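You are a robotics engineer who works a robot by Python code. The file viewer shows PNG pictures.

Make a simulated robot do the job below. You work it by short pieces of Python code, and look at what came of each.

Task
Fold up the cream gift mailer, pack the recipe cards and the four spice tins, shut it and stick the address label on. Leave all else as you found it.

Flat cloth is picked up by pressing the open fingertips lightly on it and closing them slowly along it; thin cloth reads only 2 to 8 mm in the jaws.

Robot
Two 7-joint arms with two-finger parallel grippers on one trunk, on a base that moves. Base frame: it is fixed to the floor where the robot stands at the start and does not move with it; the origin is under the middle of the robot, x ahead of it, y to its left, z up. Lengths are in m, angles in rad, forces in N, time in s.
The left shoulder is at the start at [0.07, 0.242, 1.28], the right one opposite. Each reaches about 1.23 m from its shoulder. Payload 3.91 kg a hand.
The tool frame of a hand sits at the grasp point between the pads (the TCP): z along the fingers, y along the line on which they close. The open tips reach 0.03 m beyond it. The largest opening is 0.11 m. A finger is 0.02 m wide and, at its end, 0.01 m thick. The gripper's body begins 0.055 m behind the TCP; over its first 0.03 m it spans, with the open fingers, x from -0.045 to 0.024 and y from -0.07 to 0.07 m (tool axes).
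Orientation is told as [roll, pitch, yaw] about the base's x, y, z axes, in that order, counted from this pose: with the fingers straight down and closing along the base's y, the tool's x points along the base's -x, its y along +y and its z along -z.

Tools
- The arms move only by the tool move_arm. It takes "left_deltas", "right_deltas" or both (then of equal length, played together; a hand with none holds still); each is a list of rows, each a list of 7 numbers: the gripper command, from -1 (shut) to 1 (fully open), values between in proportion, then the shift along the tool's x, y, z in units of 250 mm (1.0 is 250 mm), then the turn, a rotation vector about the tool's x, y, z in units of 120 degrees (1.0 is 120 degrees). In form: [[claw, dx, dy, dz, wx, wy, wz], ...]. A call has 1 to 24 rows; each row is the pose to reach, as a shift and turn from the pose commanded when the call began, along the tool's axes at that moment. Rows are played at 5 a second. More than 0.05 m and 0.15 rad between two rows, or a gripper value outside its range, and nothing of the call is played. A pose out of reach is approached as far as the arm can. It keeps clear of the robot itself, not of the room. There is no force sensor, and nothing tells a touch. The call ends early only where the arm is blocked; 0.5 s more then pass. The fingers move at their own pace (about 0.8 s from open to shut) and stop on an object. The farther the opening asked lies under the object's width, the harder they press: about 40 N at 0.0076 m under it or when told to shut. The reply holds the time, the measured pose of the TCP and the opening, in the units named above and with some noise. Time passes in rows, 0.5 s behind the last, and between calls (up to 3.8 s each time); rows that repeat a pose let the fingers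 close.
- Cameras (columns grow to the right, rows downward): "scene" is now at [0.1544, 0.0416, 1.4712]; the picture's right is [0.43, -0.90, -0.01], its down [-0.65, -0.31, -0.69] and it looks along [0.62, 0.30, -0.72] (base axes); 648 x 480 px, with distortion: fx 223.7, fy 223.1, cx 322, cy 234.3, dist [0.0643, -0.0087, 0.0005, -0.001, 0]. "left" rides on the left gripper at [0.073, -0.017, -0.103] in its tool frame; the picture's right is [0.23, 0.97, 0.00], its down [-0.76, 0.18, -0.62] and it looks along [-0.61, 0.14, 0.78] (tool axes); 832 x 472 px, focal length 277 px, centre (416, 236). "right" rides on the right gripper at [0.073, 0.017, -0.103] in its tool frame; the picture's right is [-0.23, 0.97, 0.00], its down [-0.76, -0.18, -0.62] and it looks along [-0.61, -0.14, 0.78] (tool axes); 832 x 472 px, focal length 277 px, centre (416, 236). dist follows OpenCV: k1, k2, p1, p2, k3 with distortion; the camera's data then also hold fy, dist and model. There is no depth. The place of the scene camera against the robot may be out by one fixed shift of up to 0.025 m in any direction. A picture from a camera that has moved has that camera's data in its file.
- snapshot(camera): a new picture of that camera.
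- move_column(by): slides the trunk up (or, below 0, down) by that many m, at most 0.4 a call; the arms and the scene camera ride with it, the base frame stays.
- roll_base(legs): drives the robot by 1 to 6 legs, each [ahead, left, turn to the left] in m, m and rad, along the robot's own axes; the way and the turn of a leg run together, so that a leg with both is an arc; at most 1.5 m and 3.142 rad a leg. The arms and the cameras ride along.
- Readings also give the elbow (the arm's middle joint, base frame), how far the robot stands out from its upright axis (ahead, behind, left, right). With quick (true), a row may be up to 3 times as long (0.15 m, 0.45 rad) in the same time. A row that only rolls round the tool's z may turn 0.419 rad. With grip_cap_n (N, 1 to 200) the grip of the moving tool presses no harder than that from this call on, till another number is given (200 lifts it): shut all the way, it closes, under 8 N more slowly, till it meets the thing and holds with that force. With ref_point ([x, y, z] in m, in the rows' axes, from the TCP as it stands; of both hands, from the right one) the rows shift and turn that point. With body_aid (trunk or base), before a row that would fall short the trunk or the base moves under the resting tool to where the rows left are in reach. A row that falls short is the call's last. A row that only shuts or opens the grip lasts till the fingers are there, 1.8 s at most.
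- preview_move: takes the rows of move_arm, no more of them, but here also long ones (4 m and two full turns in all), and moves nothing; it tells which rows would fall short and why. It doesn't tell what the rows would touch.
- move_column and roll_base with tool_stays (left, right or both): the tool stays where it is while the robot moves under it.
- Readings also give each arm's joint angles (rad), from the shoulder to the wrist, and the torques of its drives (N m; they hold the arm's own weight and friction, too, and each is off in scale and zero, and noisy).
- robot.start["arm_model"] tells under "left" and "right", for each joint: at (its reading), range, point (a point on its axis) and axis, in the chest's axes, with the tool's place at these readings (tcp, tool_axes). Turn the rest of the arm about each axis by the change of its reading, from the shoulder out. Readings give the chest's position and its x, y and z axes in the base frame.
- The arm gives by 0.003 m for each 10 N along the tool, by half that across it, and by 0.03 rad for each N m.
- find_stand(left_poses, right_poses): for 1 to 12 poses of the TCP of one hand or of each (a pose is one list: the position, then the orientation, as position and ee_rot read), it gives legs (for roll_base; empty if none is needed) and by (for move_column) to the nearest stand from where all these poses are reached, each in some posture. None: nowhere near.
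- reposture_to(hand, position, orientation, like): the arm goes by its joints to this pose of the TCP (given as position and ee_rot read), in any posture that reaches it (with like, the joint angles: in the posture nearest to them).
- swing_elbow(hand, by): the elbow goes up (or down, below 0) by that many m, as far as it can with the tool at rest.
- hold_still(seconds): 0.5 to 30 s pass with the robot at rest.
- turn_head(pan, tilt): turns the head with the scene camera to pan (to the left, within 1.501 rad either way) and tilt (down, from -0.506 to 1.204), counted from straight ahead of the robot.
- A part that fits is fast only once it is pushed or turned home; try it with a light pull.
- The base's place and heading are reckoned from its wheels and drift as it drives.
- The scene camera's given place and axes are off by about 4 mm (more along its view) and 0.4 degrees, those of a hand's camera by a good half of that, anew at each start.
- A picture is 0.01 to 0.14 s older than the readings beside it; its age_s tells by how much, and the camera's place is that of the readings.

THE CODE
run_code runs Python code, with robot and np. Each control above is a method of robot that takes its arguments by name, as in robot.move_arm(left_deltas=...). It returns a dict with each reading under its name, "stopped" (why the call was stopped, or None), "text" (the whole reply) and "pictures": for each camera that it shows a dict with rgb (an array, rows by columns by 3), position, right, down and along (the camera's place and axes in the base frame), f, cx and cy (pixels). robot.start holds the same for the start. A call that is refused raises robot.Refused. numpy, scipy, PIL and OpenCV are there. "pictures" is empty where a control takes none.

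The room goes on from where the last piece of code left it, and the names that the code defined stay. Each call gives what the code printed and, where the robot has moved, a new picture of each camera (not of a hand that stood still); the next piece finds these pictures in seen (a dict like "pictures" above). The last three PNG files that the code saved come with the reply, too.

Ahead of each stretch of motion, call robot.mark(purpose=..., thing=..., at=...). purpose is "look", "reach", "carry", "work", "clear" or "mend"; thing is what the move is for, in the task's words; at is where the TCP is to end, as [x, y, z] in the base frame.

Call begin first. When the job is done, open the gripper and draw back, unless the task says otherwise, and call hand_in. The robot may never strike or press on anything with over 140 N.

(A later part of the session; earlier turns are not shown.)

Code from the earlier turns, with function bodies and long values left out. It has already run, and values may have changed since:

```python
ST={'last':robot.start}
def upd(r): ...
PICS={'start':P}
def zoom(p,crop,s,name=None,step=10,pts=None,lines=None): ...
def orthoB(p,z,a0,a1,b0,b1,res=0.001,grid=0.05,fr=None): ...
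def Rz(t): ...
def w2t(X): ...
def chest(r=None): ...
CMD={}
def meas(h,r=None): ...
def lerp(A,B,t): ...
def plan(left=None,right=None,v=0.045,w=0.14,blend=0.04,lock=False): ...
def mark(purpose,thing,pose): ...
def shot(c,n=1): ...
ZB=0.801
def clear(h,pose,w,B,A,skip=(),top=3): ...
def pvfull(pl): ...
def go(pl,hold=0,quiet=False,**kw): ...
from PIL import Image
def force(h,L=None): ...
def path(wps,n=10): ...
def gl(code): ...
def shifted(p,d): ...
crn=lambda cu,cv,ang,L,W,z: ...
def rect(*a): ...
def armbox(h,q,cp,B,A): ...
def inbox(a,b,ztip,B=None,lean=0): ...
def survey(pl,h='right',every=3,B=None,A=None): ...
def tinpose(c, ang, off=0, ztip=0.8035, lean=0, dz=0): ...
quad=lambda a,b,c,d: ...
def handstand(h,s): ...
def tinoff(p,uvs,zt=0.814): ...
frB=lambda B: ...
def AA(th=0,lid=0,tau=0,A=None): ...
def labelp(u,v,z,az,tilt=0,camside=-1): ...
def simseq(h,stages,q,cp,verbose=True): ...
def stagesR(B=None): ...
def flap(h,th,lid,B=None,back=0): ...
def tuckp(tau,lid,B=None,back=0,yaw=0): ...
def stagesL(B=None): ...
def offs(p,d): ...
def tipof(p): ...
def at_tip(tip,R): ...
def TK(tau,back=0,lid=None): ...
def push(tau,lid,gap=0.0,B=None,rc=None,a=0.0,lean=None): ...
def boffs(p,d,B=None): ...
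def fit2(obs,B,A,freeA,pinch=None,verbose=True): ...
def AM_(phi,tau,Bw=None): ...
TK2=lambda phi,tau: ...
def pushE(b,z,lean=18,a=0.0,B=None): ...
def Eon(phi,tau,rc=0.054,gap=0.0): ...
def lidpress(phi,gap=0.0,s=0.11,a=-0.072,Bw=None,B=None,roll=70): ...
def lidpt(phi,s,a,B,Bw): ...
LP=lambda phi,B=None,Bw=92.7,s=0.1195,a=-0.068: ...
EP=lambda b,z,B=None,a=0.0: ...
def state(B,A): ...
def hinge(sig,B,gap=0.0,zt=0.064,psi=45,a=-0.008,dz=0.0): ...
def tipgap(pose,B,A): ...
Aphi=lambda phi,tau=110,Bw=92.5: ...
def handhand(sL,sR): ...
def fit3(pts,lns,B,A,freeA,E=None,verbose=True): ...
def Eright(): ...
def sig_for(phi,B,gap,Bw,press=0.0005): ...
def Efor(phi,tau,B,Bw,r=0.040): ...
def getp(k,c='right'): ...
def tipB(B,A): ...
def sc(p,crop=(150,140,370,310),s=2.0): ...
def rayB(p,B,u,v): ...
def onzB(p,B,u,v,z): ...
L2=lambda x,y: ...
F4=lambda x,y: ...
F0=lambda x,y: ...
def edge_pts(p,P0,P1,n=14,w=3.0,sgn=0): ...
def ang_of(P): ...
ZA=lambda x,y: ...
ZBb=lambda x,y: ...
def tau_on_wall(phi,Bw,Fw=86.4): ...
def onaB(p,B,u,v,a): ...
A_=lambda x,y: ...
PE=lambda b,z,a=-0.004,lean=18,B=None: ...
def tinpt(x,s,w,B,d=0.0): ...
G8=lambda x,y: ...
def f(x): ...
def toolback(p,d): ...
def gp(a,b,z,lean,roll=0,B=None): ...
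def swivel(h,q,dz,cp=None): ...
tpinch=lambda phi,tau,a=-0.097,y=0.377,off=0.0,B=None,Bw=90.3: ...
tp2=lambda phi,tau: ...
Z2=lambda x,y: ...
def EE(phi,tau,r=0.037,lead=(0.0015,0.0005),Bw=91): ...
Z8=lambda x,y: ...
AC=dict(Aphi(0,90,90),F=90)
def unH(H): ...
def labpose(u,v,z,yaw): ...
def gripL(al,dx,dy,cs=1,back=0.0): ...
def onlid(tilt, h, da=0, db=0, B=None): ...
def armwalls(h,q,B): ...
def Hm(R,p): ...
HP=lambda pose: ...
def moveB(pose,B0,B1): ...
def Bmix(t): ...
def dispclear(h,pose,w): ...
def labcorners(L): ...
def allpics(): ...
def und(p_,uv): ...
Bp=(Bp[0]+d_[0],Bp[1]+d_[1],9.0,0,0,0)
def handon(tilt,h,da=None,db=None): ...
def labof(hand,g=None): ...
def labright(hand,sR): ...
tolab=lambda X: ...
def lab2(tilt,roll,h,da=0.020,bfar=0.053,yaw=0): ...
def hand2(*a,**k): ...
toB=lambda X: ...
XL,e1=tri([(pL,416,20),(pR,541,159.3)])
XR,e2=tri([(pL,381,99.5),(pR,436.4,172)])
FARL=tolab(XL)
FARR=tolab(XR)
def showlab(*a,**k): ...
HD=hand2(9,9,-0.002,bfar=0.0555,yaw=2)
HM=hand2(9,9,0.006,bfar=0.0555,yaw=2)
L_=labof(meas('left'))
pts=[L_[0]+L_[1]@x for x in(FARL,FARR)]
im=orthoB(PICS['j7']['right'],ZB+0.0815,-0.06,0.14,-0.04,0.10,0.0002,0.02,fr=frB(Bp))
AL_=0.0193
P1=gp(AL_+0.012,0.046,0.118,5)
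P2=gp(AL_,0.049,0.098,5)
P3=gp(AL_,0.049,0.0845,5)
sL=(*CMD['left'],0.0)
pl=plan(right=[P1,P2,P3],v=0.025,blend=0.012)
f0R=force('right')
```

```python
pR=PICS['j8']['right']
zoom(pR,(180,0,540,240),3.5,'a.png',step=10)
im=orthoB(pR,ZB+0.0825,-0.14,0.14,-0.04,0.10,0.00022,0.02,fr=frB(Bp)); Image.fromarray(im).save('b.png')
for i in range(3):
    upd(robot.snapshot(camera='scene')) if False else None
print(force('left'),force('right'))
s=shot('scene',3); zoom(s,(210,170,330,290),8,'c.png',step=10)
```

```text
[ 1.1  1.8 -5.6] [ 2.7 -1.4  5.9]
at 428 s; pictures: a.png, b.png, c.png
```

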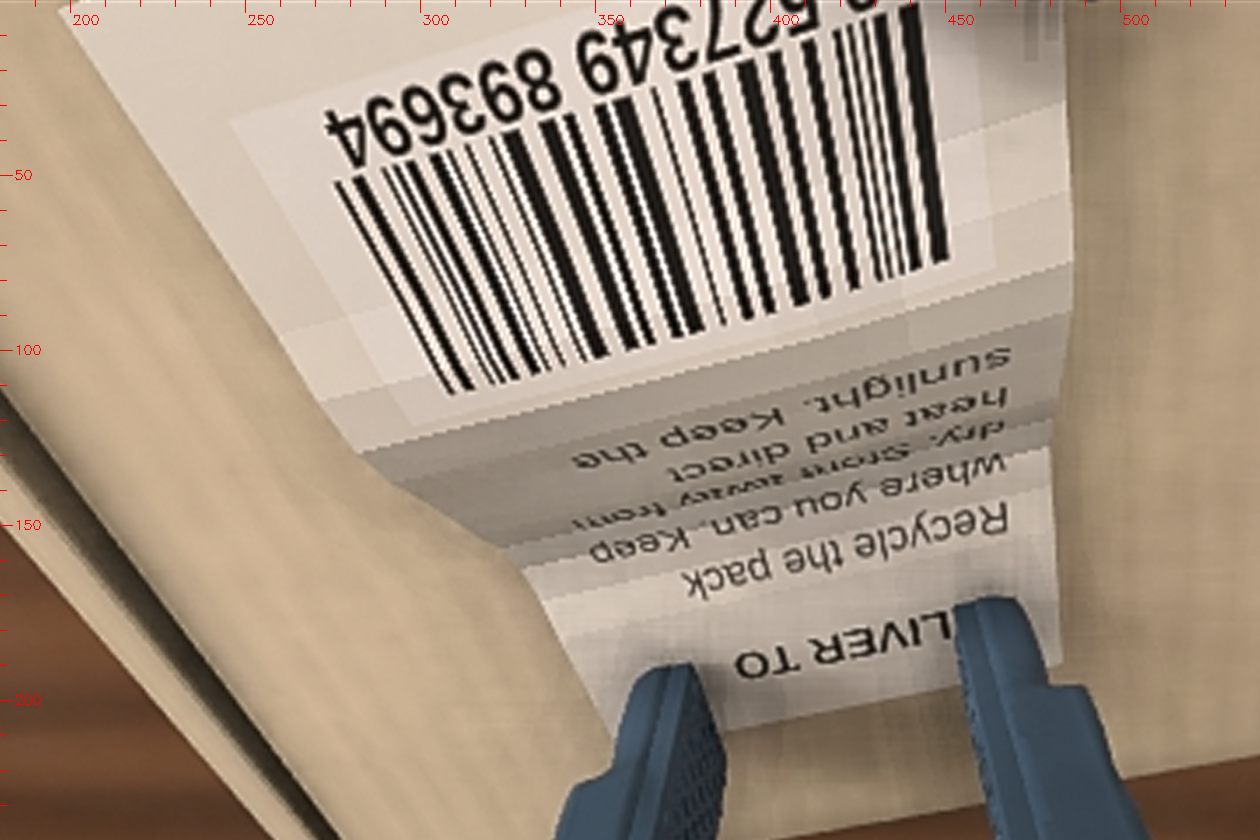

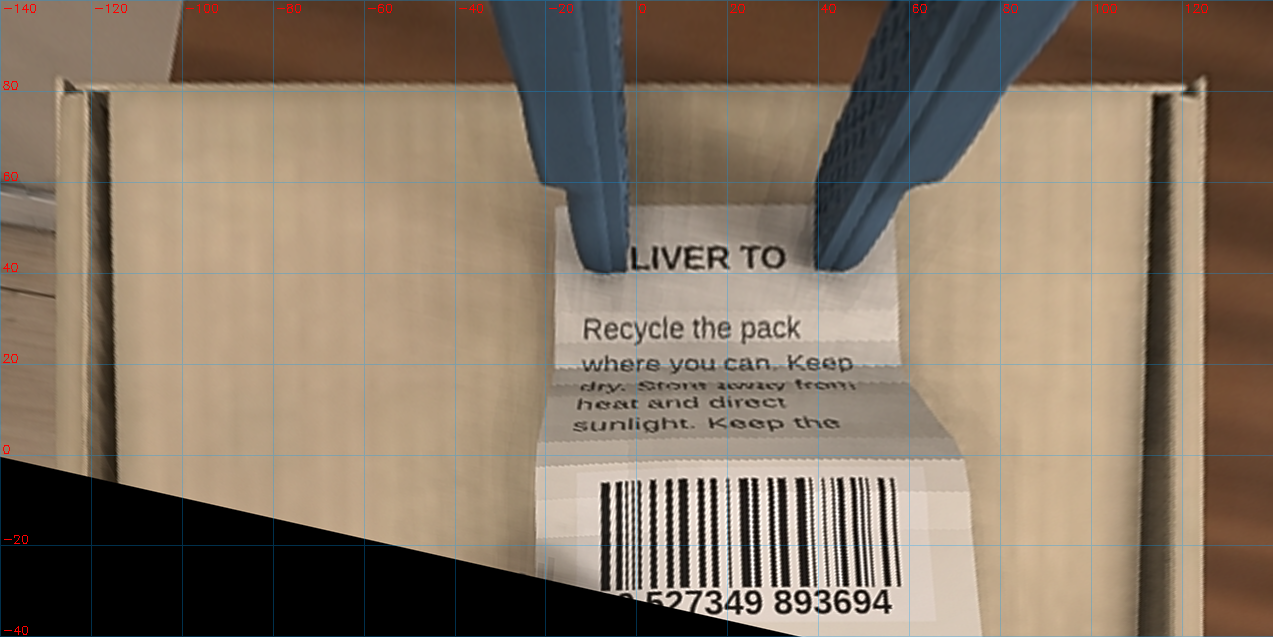

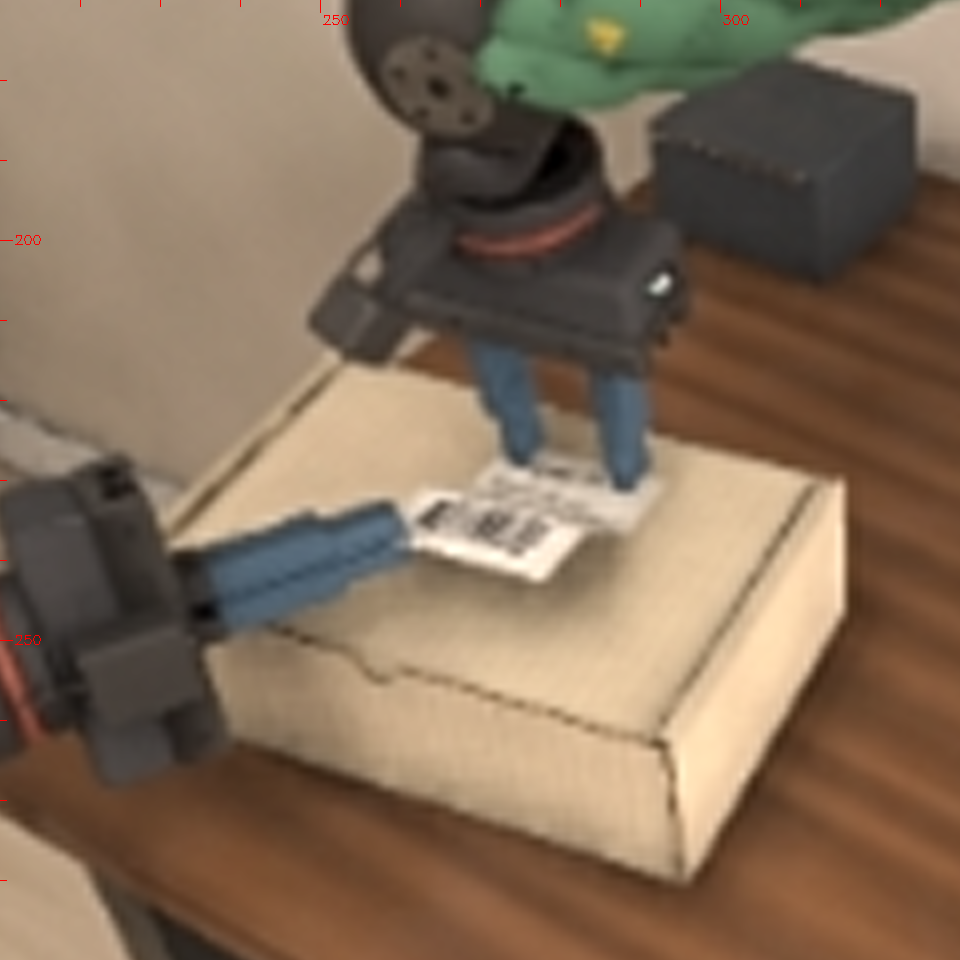

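```python
HD2=boffs(HD,[0,0.0005,-0.0075],Bp); P4=gp(AL_,0.048,0.0805,5)
print(clear('left',HD2,0,Bp,AC))
mark('work','address label',P4)
go({'left':[(*lerp(HD,HD2,0.65),0.0),(*HD2,0.0)],'right':[(*lerp(P3,P4,0.5),0.04),(*P4,0.04)]})
print(force('left'),force('right'),np.round(toB(tipof(meas('right'))),4))
PICS['j9']={'left':shot('left',2),'right':shot('right',2)}
zoom(PICS['j9']['left'],(250,0,550,280),3.5,'a.png',step=10)
im=orthoB(PICS['j9']['right'],ZB+0.0825,-0.14,0.14,-0.04,0.10,0.00022,0.02,fr=frB(Bp)); Image.fromarray(im).save('b.png')
```

```text
[(7, 'F', 'fin-'), (7, 'lid', 'fin-'), (7, 'tuck', 'fin-')]
left tcp(table) [0.1911 0.1    0.9105] err mm [ 0.8 -0.8  1.6] deg [0.1 0.1 0. ] grip 0.0 q [ 0.84  1.21 -1.34  2.09  0.66  0.27 -0.91] tau [26.55, 23.04, 21.99, 11.01, 0.53, 0.61, -0.23] elbow [-0.04 -0.53  1.06]
right tcp(table) [0.2183 0.2143 0.9131] err mm [-1.3 -0.7  1.7] deg [0.3 0.1 0.4] grip 0.0398 q [ 1.79  0.17 -2.02  1.64 -1.47  1.16 -1.37] tau [45.61, 0.57, 14.79, -2.64, 0.69, -0.18, -0.35] elbow [0.68 0.3  1.31]
clock 428.7 chest z 1.2062
[ 0.4 -6.9  0.6] [0.5 1.1 6.6] [0.0179 0.0477 0.0822]
at 429 s; pictures: scene, left, a.png, b.png
```

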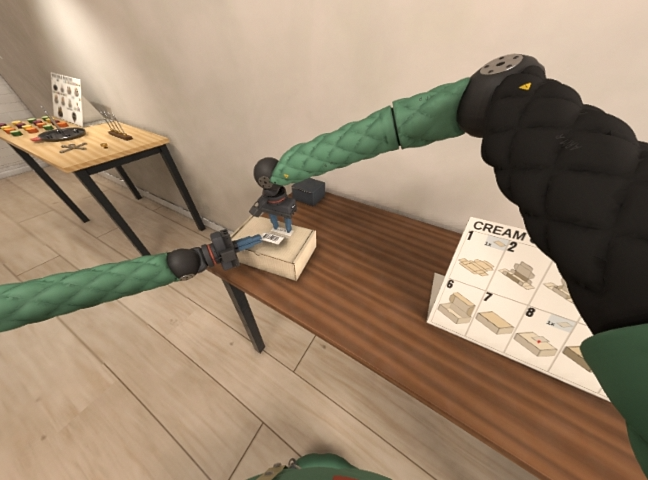

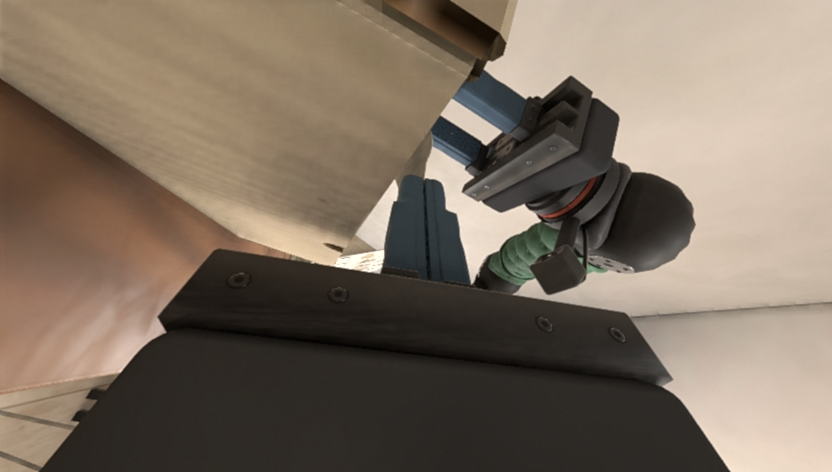

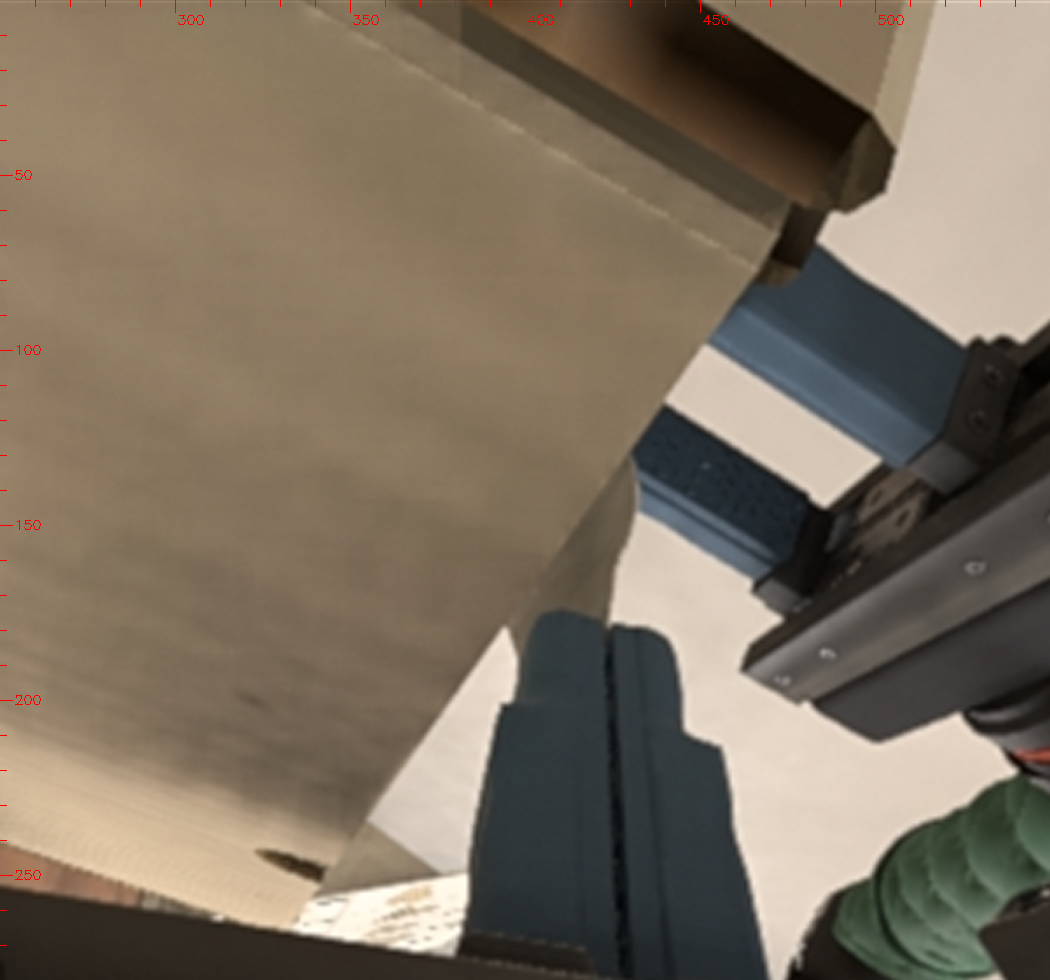

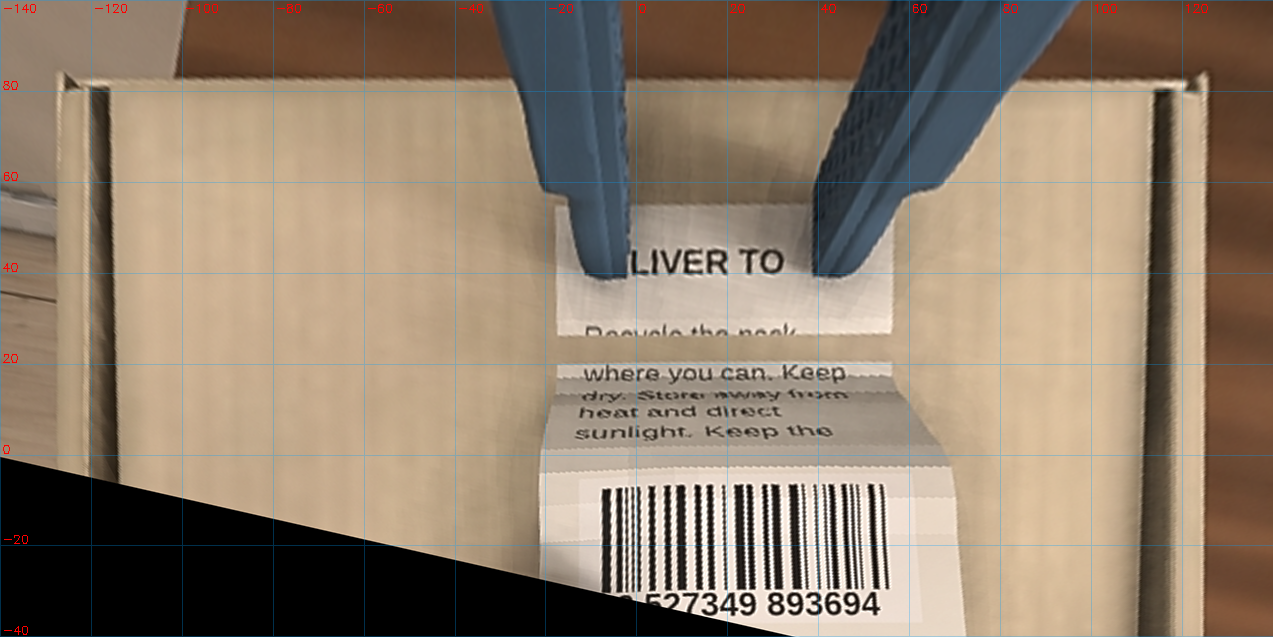

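```python
U1=boffs(HD2,[0,-0.002,0.003],Bp); U2=toolback(boffs(HD2,[0,-0.005,0.0055],Bp),0.004)
U3=toolback(boffs(HD2,[0,-0.008,0.0055],Bp),0.018); U4=toolback(boffs(HD2,[0,-0.008,0.005],Bp),0.036); U5=toolback(boffs(HD2,[0,-0.008,0.005],Bp),0.050)
rows=[(*U1,0.010),(*U2,0.010),(*U3,0.010),(*U4,0.010),(*U5,0.010)]
for r_ in rows: print(clear('left',r_[:2],r_[2],Bp,AC),handhand(r_,(*P4,0.04)))
q=simseq('left',[('c',[r_[:2] for r_ in rows])],np.array(ST['last']['left_joint angles']),chest())
mark('clear','address label',U5)
go({'left':rows})
print(force('left'),force('right'),np.round(toB(tipof(meas('right'))),4))
PICS['m0']={'left':shot('left',2),'right':shot('right',2),'scene':shot('scene',3)}
zoom(PICS['m0']['scene'],(200,170,330,290),8,'a.png',step=10)
im=orthoB(PICS['m0']['right'],ZB+0.0815,-0.14,0.14,-0.05,0.10,0.00022,0.02,fr=frB(Bp)); Image.fromarray(im).save('b.png')
```

```text
[(5, 'F', 'fin-'), (5, 'lid', 'fin-'), (5, 'tuck', 'fin-')] 0.056
[(8, 'F', 'fin-'), (8, 'lid', 'fin-'), (8, 'tuck', 'fin-')] 0.053
[(8, 'F', 'fin-'), (8, 'lid', 'fin-'), (8, 'tuck', 'fin-')] 0.055
[(11, 'F', 'fin-'), (12, 'lid', 'fin-'), (14, 'tuck', 'fin-')] 0.062
[(15, 'F', 'tip-'), (15, 'lid', 'tip-'), (16, 'tuck', 'tip-')] 0.066
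c        [ 0.86  1.3  -1.39  2.11  0.62  0.35 -0.85] err 0.000 margin J4 0.41 min|q6| 0.27 [-0.05 -0.57  1.09]
left tcp(table) [0.1663 0.0498 0.9137] err mm [-0.9  0.5 -1.3] deg [ 0.3  0.  -0.2] grip 0.0101 q [ 0.83  1.32 -1.36  2.13  0.62  0.35 -0.87] tau [23.45, 28.1, 21.79, 11.52, 0.68, 1.08, -0.26] elbow [-0.04 -0.58  1.1 ]
right tcp(table) [0.2184 0.2144 0.913 ] err mm [-1.3 -0.6  1.6] deg [ 0.1 -0.   0.4] grip 0.0398 q [ 1.78  0.17 -2.02  1.63 -1.47  1.16 -1.37] tau [45.53, 0.59, 13.63, -1.68, 0.27, 0.46, -0.4] elbow [0.68 0.3  1.3 ]
clock 430.3 chest z 1.2061
[ 1.6 -1.4 -2.5] [-1.7  1.5  7.1] [0.0179 0.0476 0.0821]
at 430 s; pictures: scene, left, a.png, b.png
```

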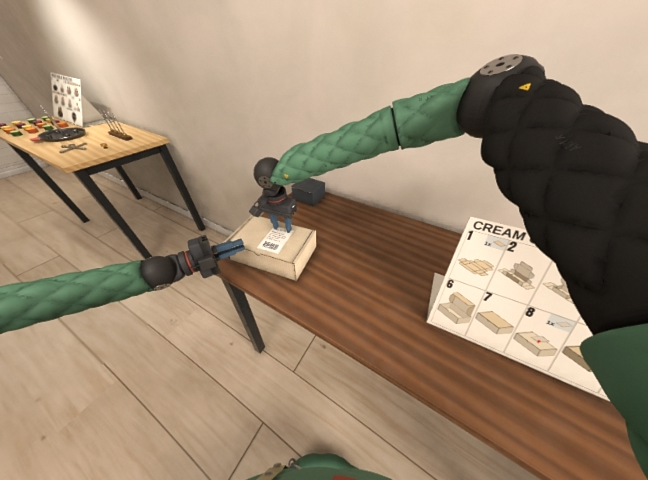

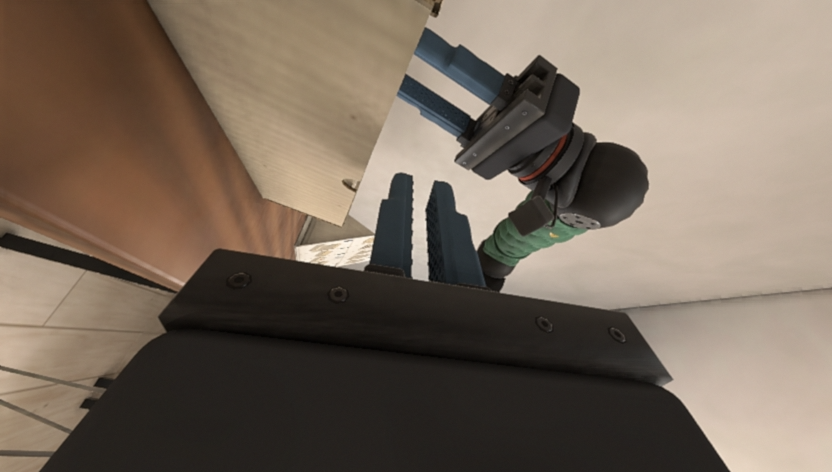

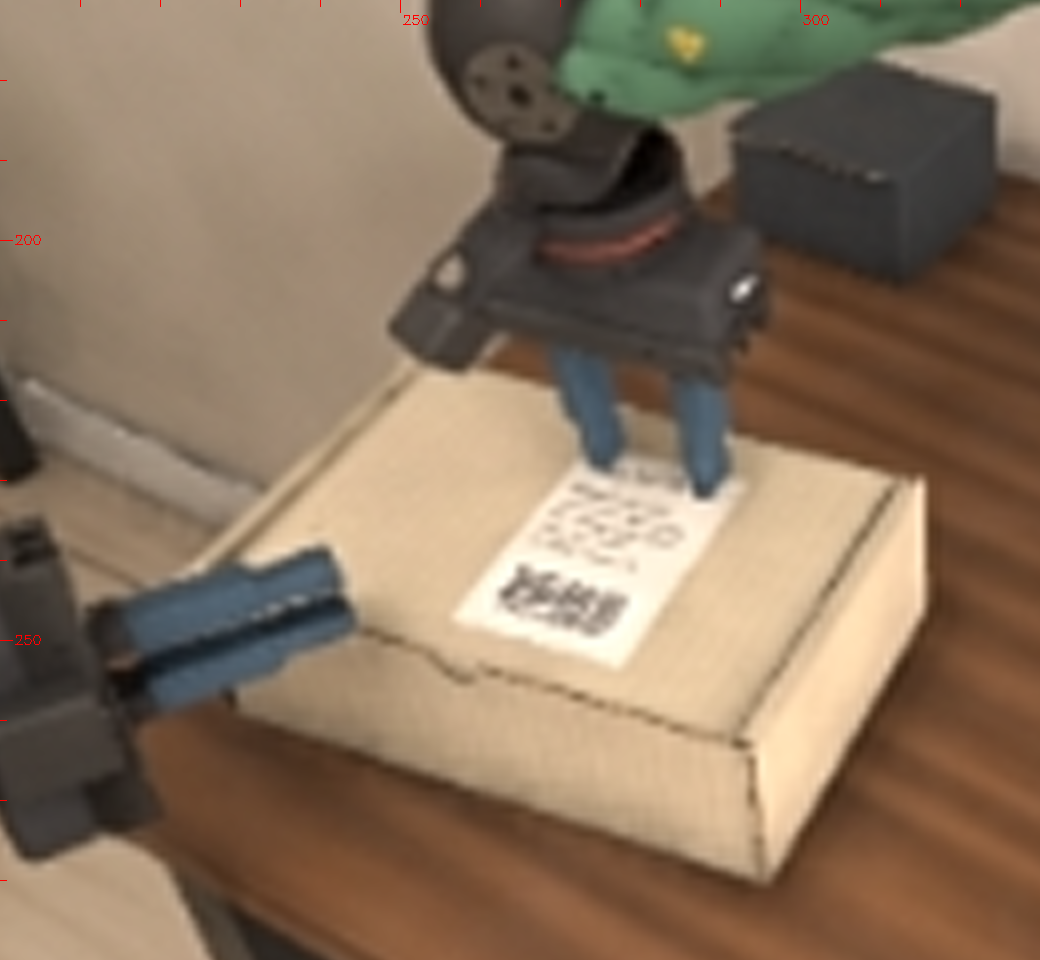

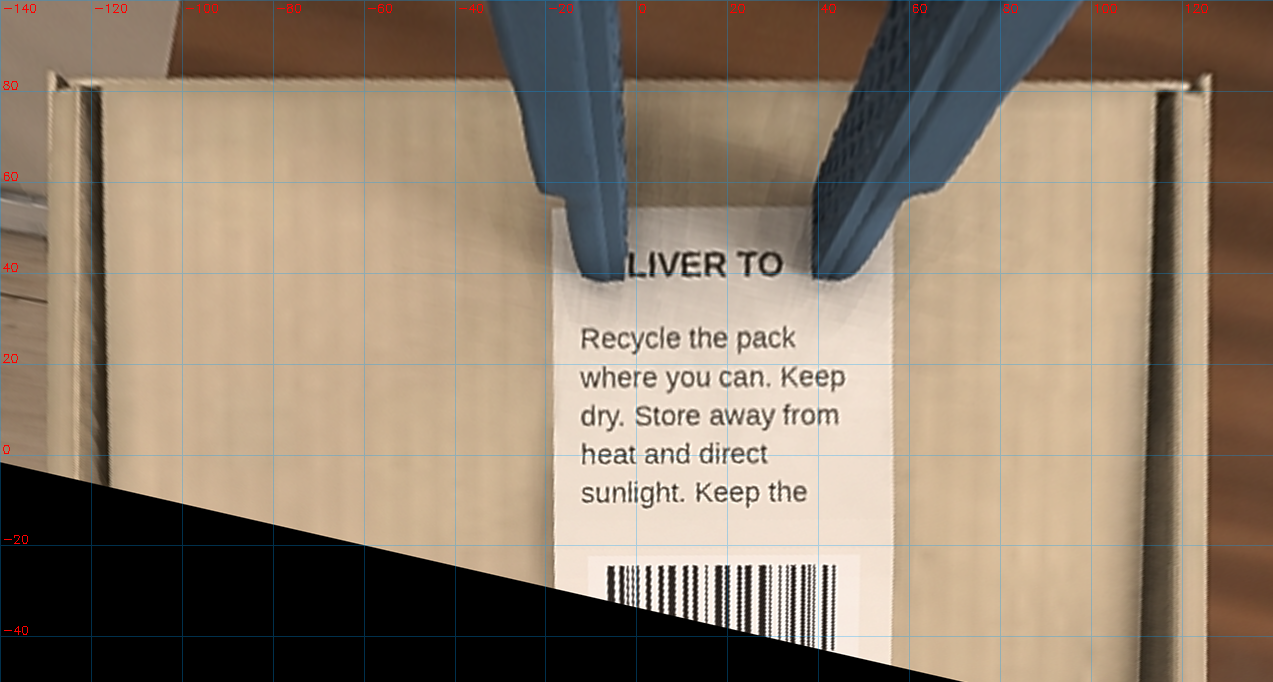

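```python
AL_=0.0190
def zl(b): return 0.0805+ (b-0.048)*0.018        # commanded tip height for a light press
def rub(b,da=0,dz=0,lean=5): return gp(AL_+da+0.001,b,zl(b)+dz,lean)
LR=offs(CMD['left'],[-0.125,-0.03,0.075])
plL=plan(left=[offs(CMD['left'],[-0.05,-0.025,0.025])+(0.04,),LR+(0.11,)],v=0.04)
for r_ in plL['left']: print(np.round(w2t(r_[0]),3),r_[2],clear('left',r_[:2],r_[2],Bp,AC,top=2),handhand(r_,(*rub(0.02),0.04)),handhand(r_,(*rub(-0.05),0.04)))
q=simseq('left',[('c',[r_[:2] for r_ in plL['left']])],np.array(ST['last']['left_joint angles']),chest()); print(armwalls('left',q,Bp))
q=simseq('right',[('c',[rub(0.0),rub(-0.05)])],np.array(ST['last']['right_joint angles']),chest())
print(len(plL['left']),pvfull(plL))
```

```text
[0.149 0.04  0.924] 0.021209109918598503 [(21, 'F', 'tip-'), (21, 'lid', 'tip-')] 0.057 0.025
[0.117 0.027 0.941] 0.042623319365321904 [(31, 'F', 'tip-'), (32, 'lid', 'tip-')] 0.071 0.051
[0.085 0.022 0.961] 0.06995912533346794 [(35, 'oL', 'tip-'), (38, 'F', 'tip-')] 0.102 0.083
[0.054 0.02  0.982] 0.09855975009527657 [(49, 'oL', 'tip-'), (52, 'F', 'tip-')] 0.132 0.106
[0.042 0.019 0.99 ] 0.11 [(57, 'oL', 'tip-'), (60, 'F', 'tip-')] 0.141 0.116
c        [ 1.07  1.45 -1.46  2.    0.32  0.53 -0.39] err 0.000 margin J4 0.40 min|q6| 0.36 [-0.04 -0.62  1.16]
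(0.224, 0.196)
c        [ 1.79  0.13 -2.02  1.76 -1.5   1.15 -1.19] err 0.000 margin J2 0.53 min|q6| 1.15 [0.65 0.28 1.31]
5 every row is in reach
at 430 s; pictures: scene
```

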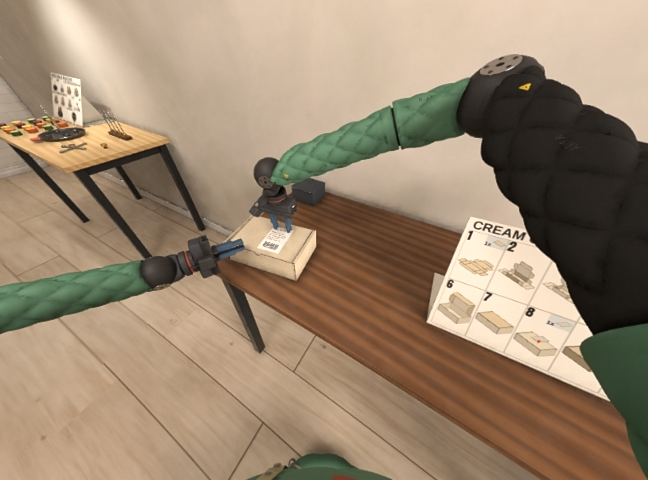

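```python
mark('work','address label',rub(0.022))
bs=np.linspace(0.048,0.022,6)[1:]
go({'left':plL['left'],'right':[(*rub(b,dz=0.0003),0.04) for b in bs]})
print(force('right'),np.round(toB(tipof(meas('right'))),4))
PICS['m1']={'left':shot('left',2),'right':shot('right',2),'scene':shot('scene',3)}
im=orthoB(PICS['m1']['right'],ZB+0.0815,-0.14,0.14,-0.09,0.10,0.00022,0.02,fr=frB(Bp)); Image.fromarray(im).save('b.png')
```

```text
left tcp(table) [0.0433 0.0167 0.9889] err mm [ 1.1 -2.5 -1.1] deg [-0.3  0.4  0. ] grip 0.11 q [ 1.04  1.47 -1.44  2.02  0.32  0.53 -0.41] tau [22.21, 23.39, 25.22, 8.68, 1.1, 0.63, -0.3] elbow [-0.03 -0.62  1.17]
right tcp(table) [0.2251 0.1908 0.9132] err mm [0.7 1.4 2. ] deg [ 0.4 -0.1  0.3] grip 0.04 q [ 1.79  0.17 -2.02  1.68 -1.49  1.16 -1.32] tau [41.6, -1.27, 13.82, 0.18, 0.96, -0.53, -0.51] elbow [0.67 0.3  1.31]
clock 431.7 chest z 1.2092
[-0.   4.3 10.6] [0.021  0.0235 0.0823]
at 432 s; pictures: scene, right, left, b.png
```

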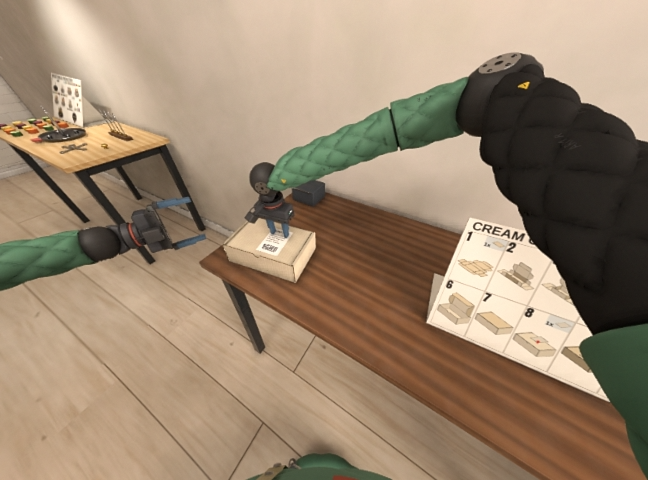

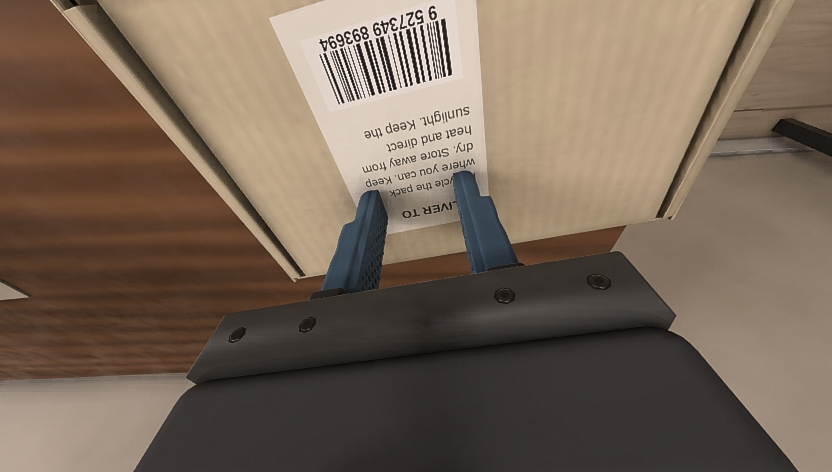

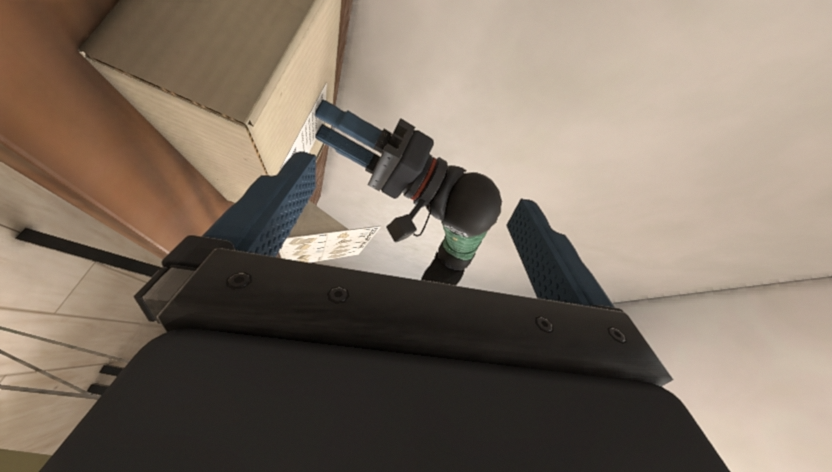

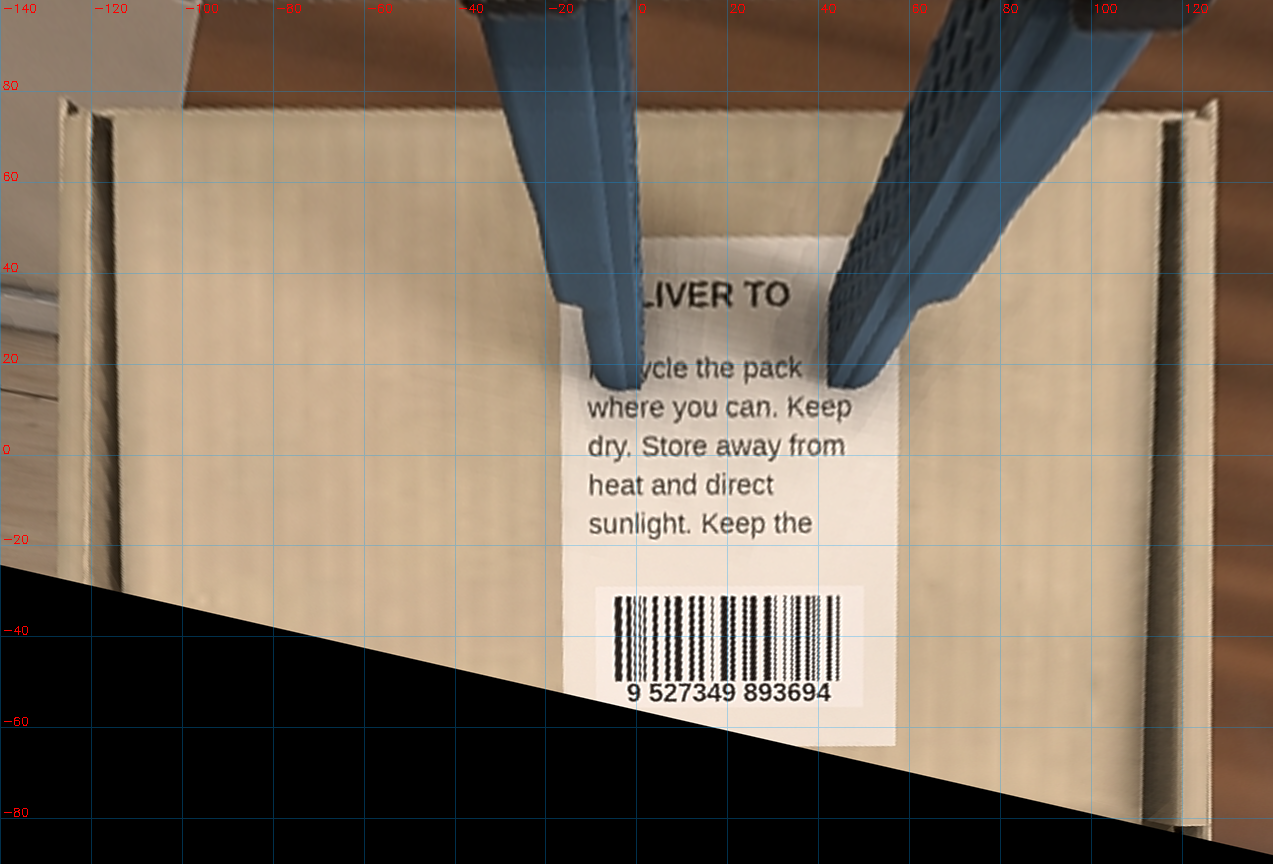

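```python
d_=Rz(np.radians(9))@np.array([0.0008,-0.0064,0]); Bp=(Bp[0]+d_[0],Bp[1]+d_[1],8.8,0,0,0); print(Bp)
AL_=0.0195
def rub(b,z=0.0816,da=0,lean=5): return gp(AL_+da,b,z,lean)
b0=toB(tipof(CMD['right']))[1]; print(b0)
bs=np.linspace(b0,-0.047,8)[1:]
mark('work','address label',rub(-0.047))
go({'right':[(*rub(b,0.0816-0.0007*i/6),0.04) for i,b in enumerate(bs)]})
print(force('right'),np.round(toB(tipof(meas('right'))),4))
PICS['m2']={'left':shot('left',2),'right':shot('right',2),'scene':shot('scene',3)}
im=orthoB(PICS['m2']['right'],ZB+0.0815,-0.14,0.14,-0.11,0.08,0.00022,0.02,fr=frB(Bp)); Image.fromarray(im).save('b.png')
```

```text
(np.float64(0.2094884576799506), np.float64(0.1609523157663557), 8.8, 0, 0, 0)
0.02846684748465357
left tcp(table) [0.0436 0.0169 0.9897] err mm [ 1.4 -2.4 -0.3] deg [-0.2  0.4  0. ] grip 0.11 q [ 1.04  1.47 -1.43  2.02  0.32  0.53 -0.41] tau [21.04, 22.23, 23.68, 7.63, 0.8, 0.73, -0.33] elbow [-0.03 -0.62  1.17]
right tcp(table) [0.236  0.1154 0.9136] err mm [-0.3  0.4  1.8] deg [ 0.4 -0.1 -0. ] grip 0.0399 q [ 1.81  0.12 -2.02  1.79 -1.52  1.15 -1.15] tau [42.1, -0.01, 14.32, -1.39, 0.63, -0.46, -0.23] elbow [0.66 0.29 1.32]
clock 433.6 chest z 1.2093
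[1.3 2.8 8.5] [ 0.0193 -0.0463  0.0827]
at 434 s; pictures: scene, right, b.png
```

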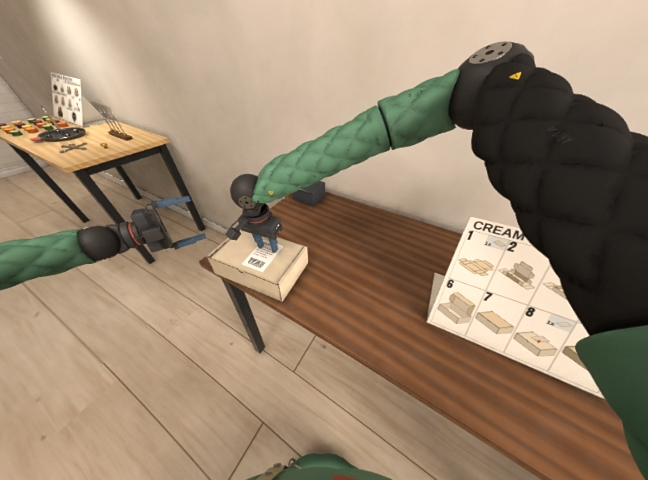

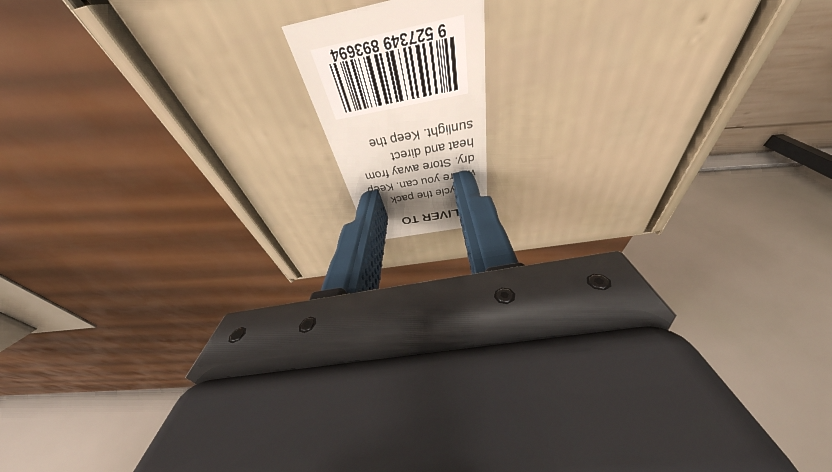

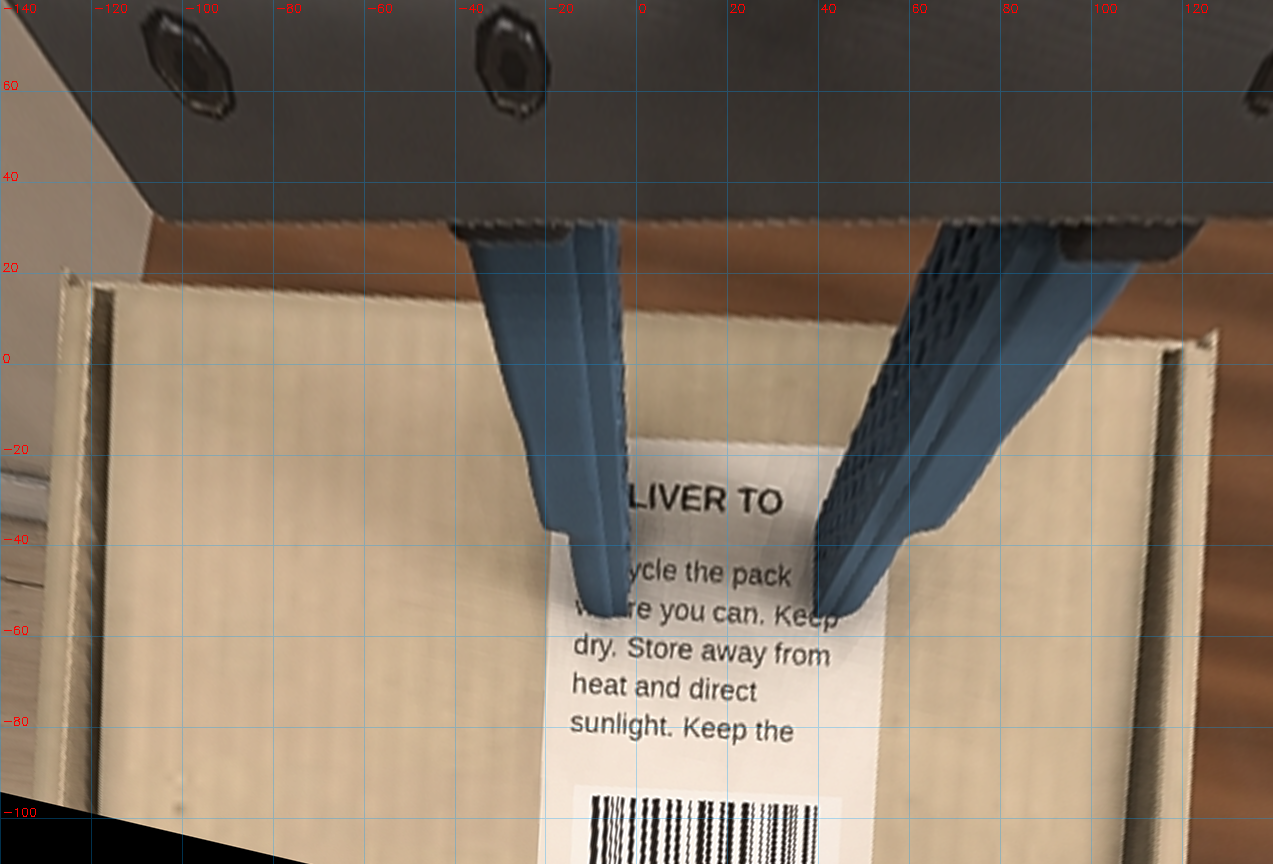

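```python
Bold=Bp
st=[rub(b,0.0806) for b in -0.047+0.074*np.array([0.10,0.28,0.48,0.68,0.88,1.0])]
mark('mend','cream gift mailer',st[-1])
go({'right':[(*x,0.04) for x in st]})
print(force('right'),np.round(toB(tipof(meas('right'))),4))
PICS['m3']={'right':shot('right',2),'scene':shot('scene',3)}
im=orthoB(PICS['m3']['right'],ZB+0.0815,-0.14,0.14,-0.09,0.11,0.00022,0.02,fr=frB(Bp)); Image.fromarray(im).save('b.png')
```

```text
left tcp(table) [0.0445 0.0179 0.9875] err mm [ 2.3 -1.3 -2.5] deg [-0.2  0.4  0. ] grip 0.11 q [ 1.04  1.47 -1.43  2.02  0.33  0.53 -0.42] tau [22.15, 24.69, 24.5, 8.71, 1.13, 0.77, -0.53] elbow [-0.04 -0.62  1.17]
right tcp(table) [0.2244 0.1861 0.9125] err mm [-0.6 -1.9  1. ] deg [-0.2 -0.2  0.1] grip 0.0399 q [ 1.78  0.17 -2.01  1.68 -1.49  1.17 -1.31] tau [47.25, 2.41, 13.9, -3.08, -0.31, 0.25, -0.21] elbow [0.68 0.3  1.31]
clock 435.1 chest z 1.2095
[-0.7 -1.3  5.6] [0.0186 0.0251 0.0816]
at 435 s; pictures: scene, right, b.png
```

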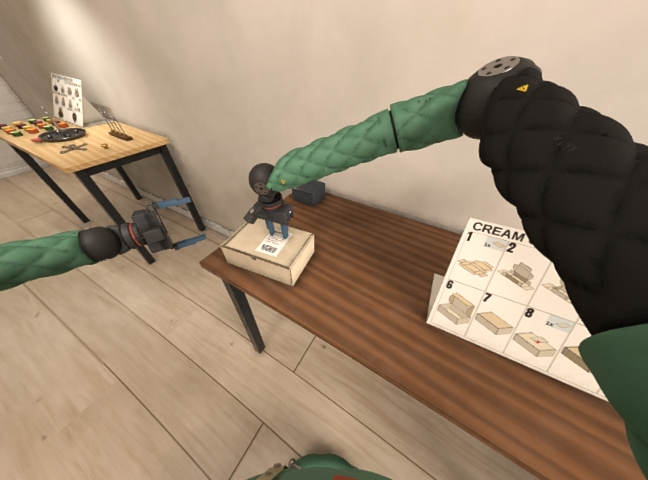

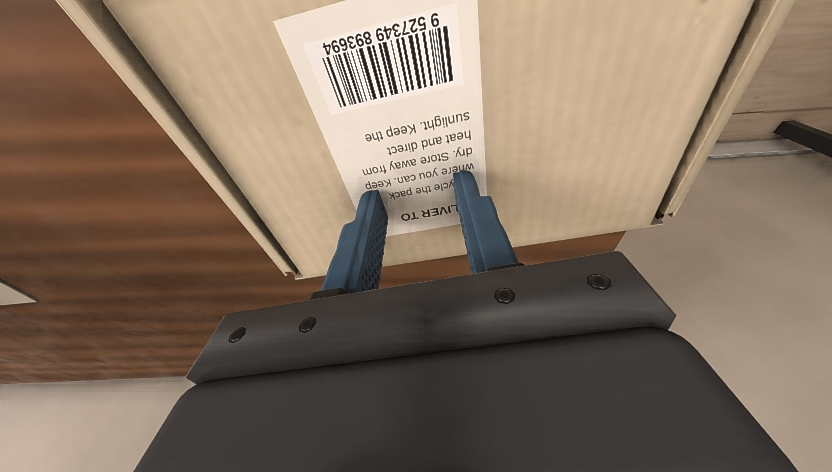

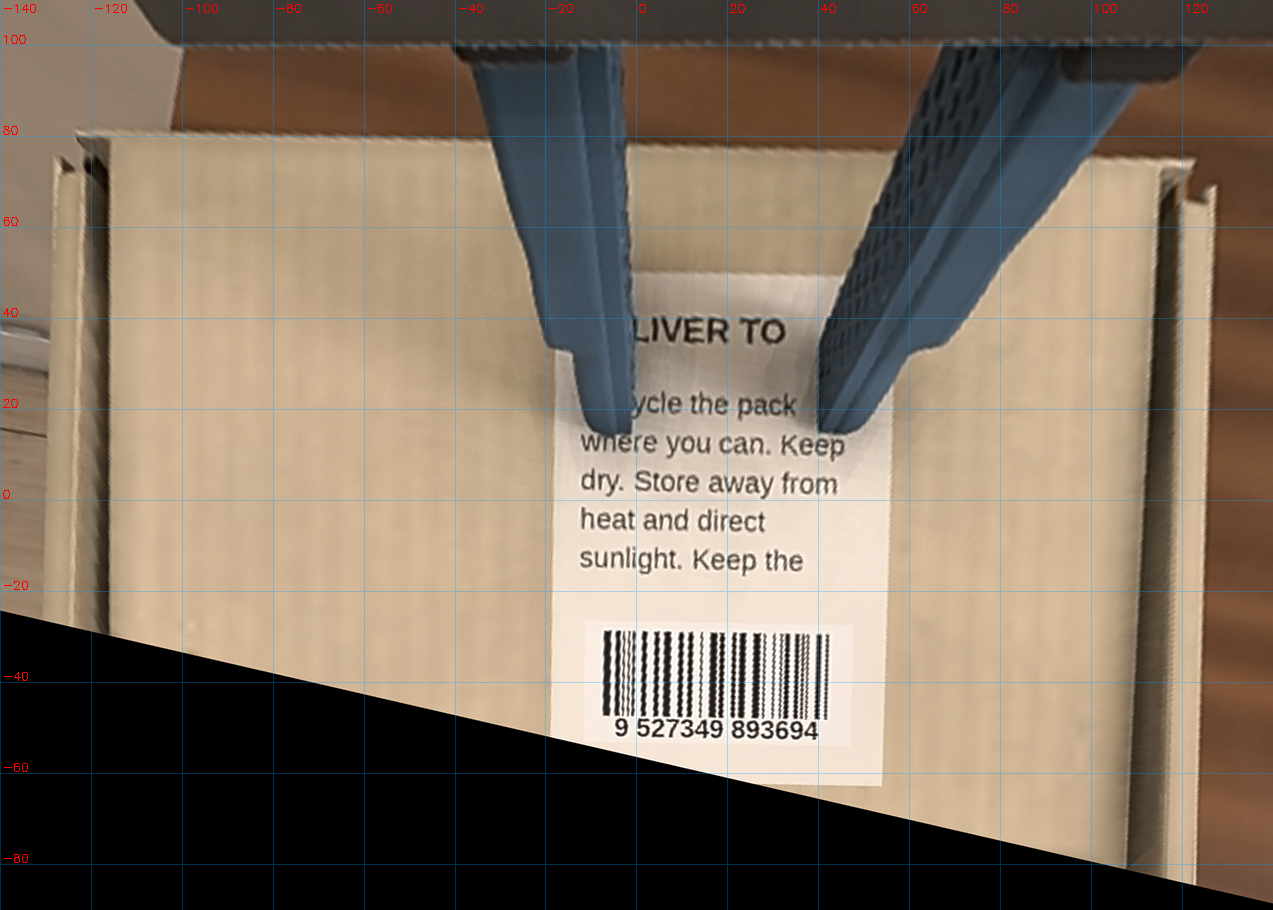

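```python
PICS['m3']['left']=shot('left',2)
a_=zoom(PICS['m3']['scene'],(205,200,330,300),8,None,step=10); b_=zoom(PICS['m1']['scene'],(205,200,330,300),8,None,step=10)
Image.fromarray(np.vstack([a_,b_])).save('a.png')
a_=zoom(PICS['m3']['left'],(60,0,380,240),3.5,None,step=10); b_=zoom(PICS['m1']['left'],(60,0,380,240),3.5,None,step=10)
Image.fromarray(np.vstack([a_,b_])).save('b.png')
```

```text
at 435 s; pictures: a.png, b.png
```

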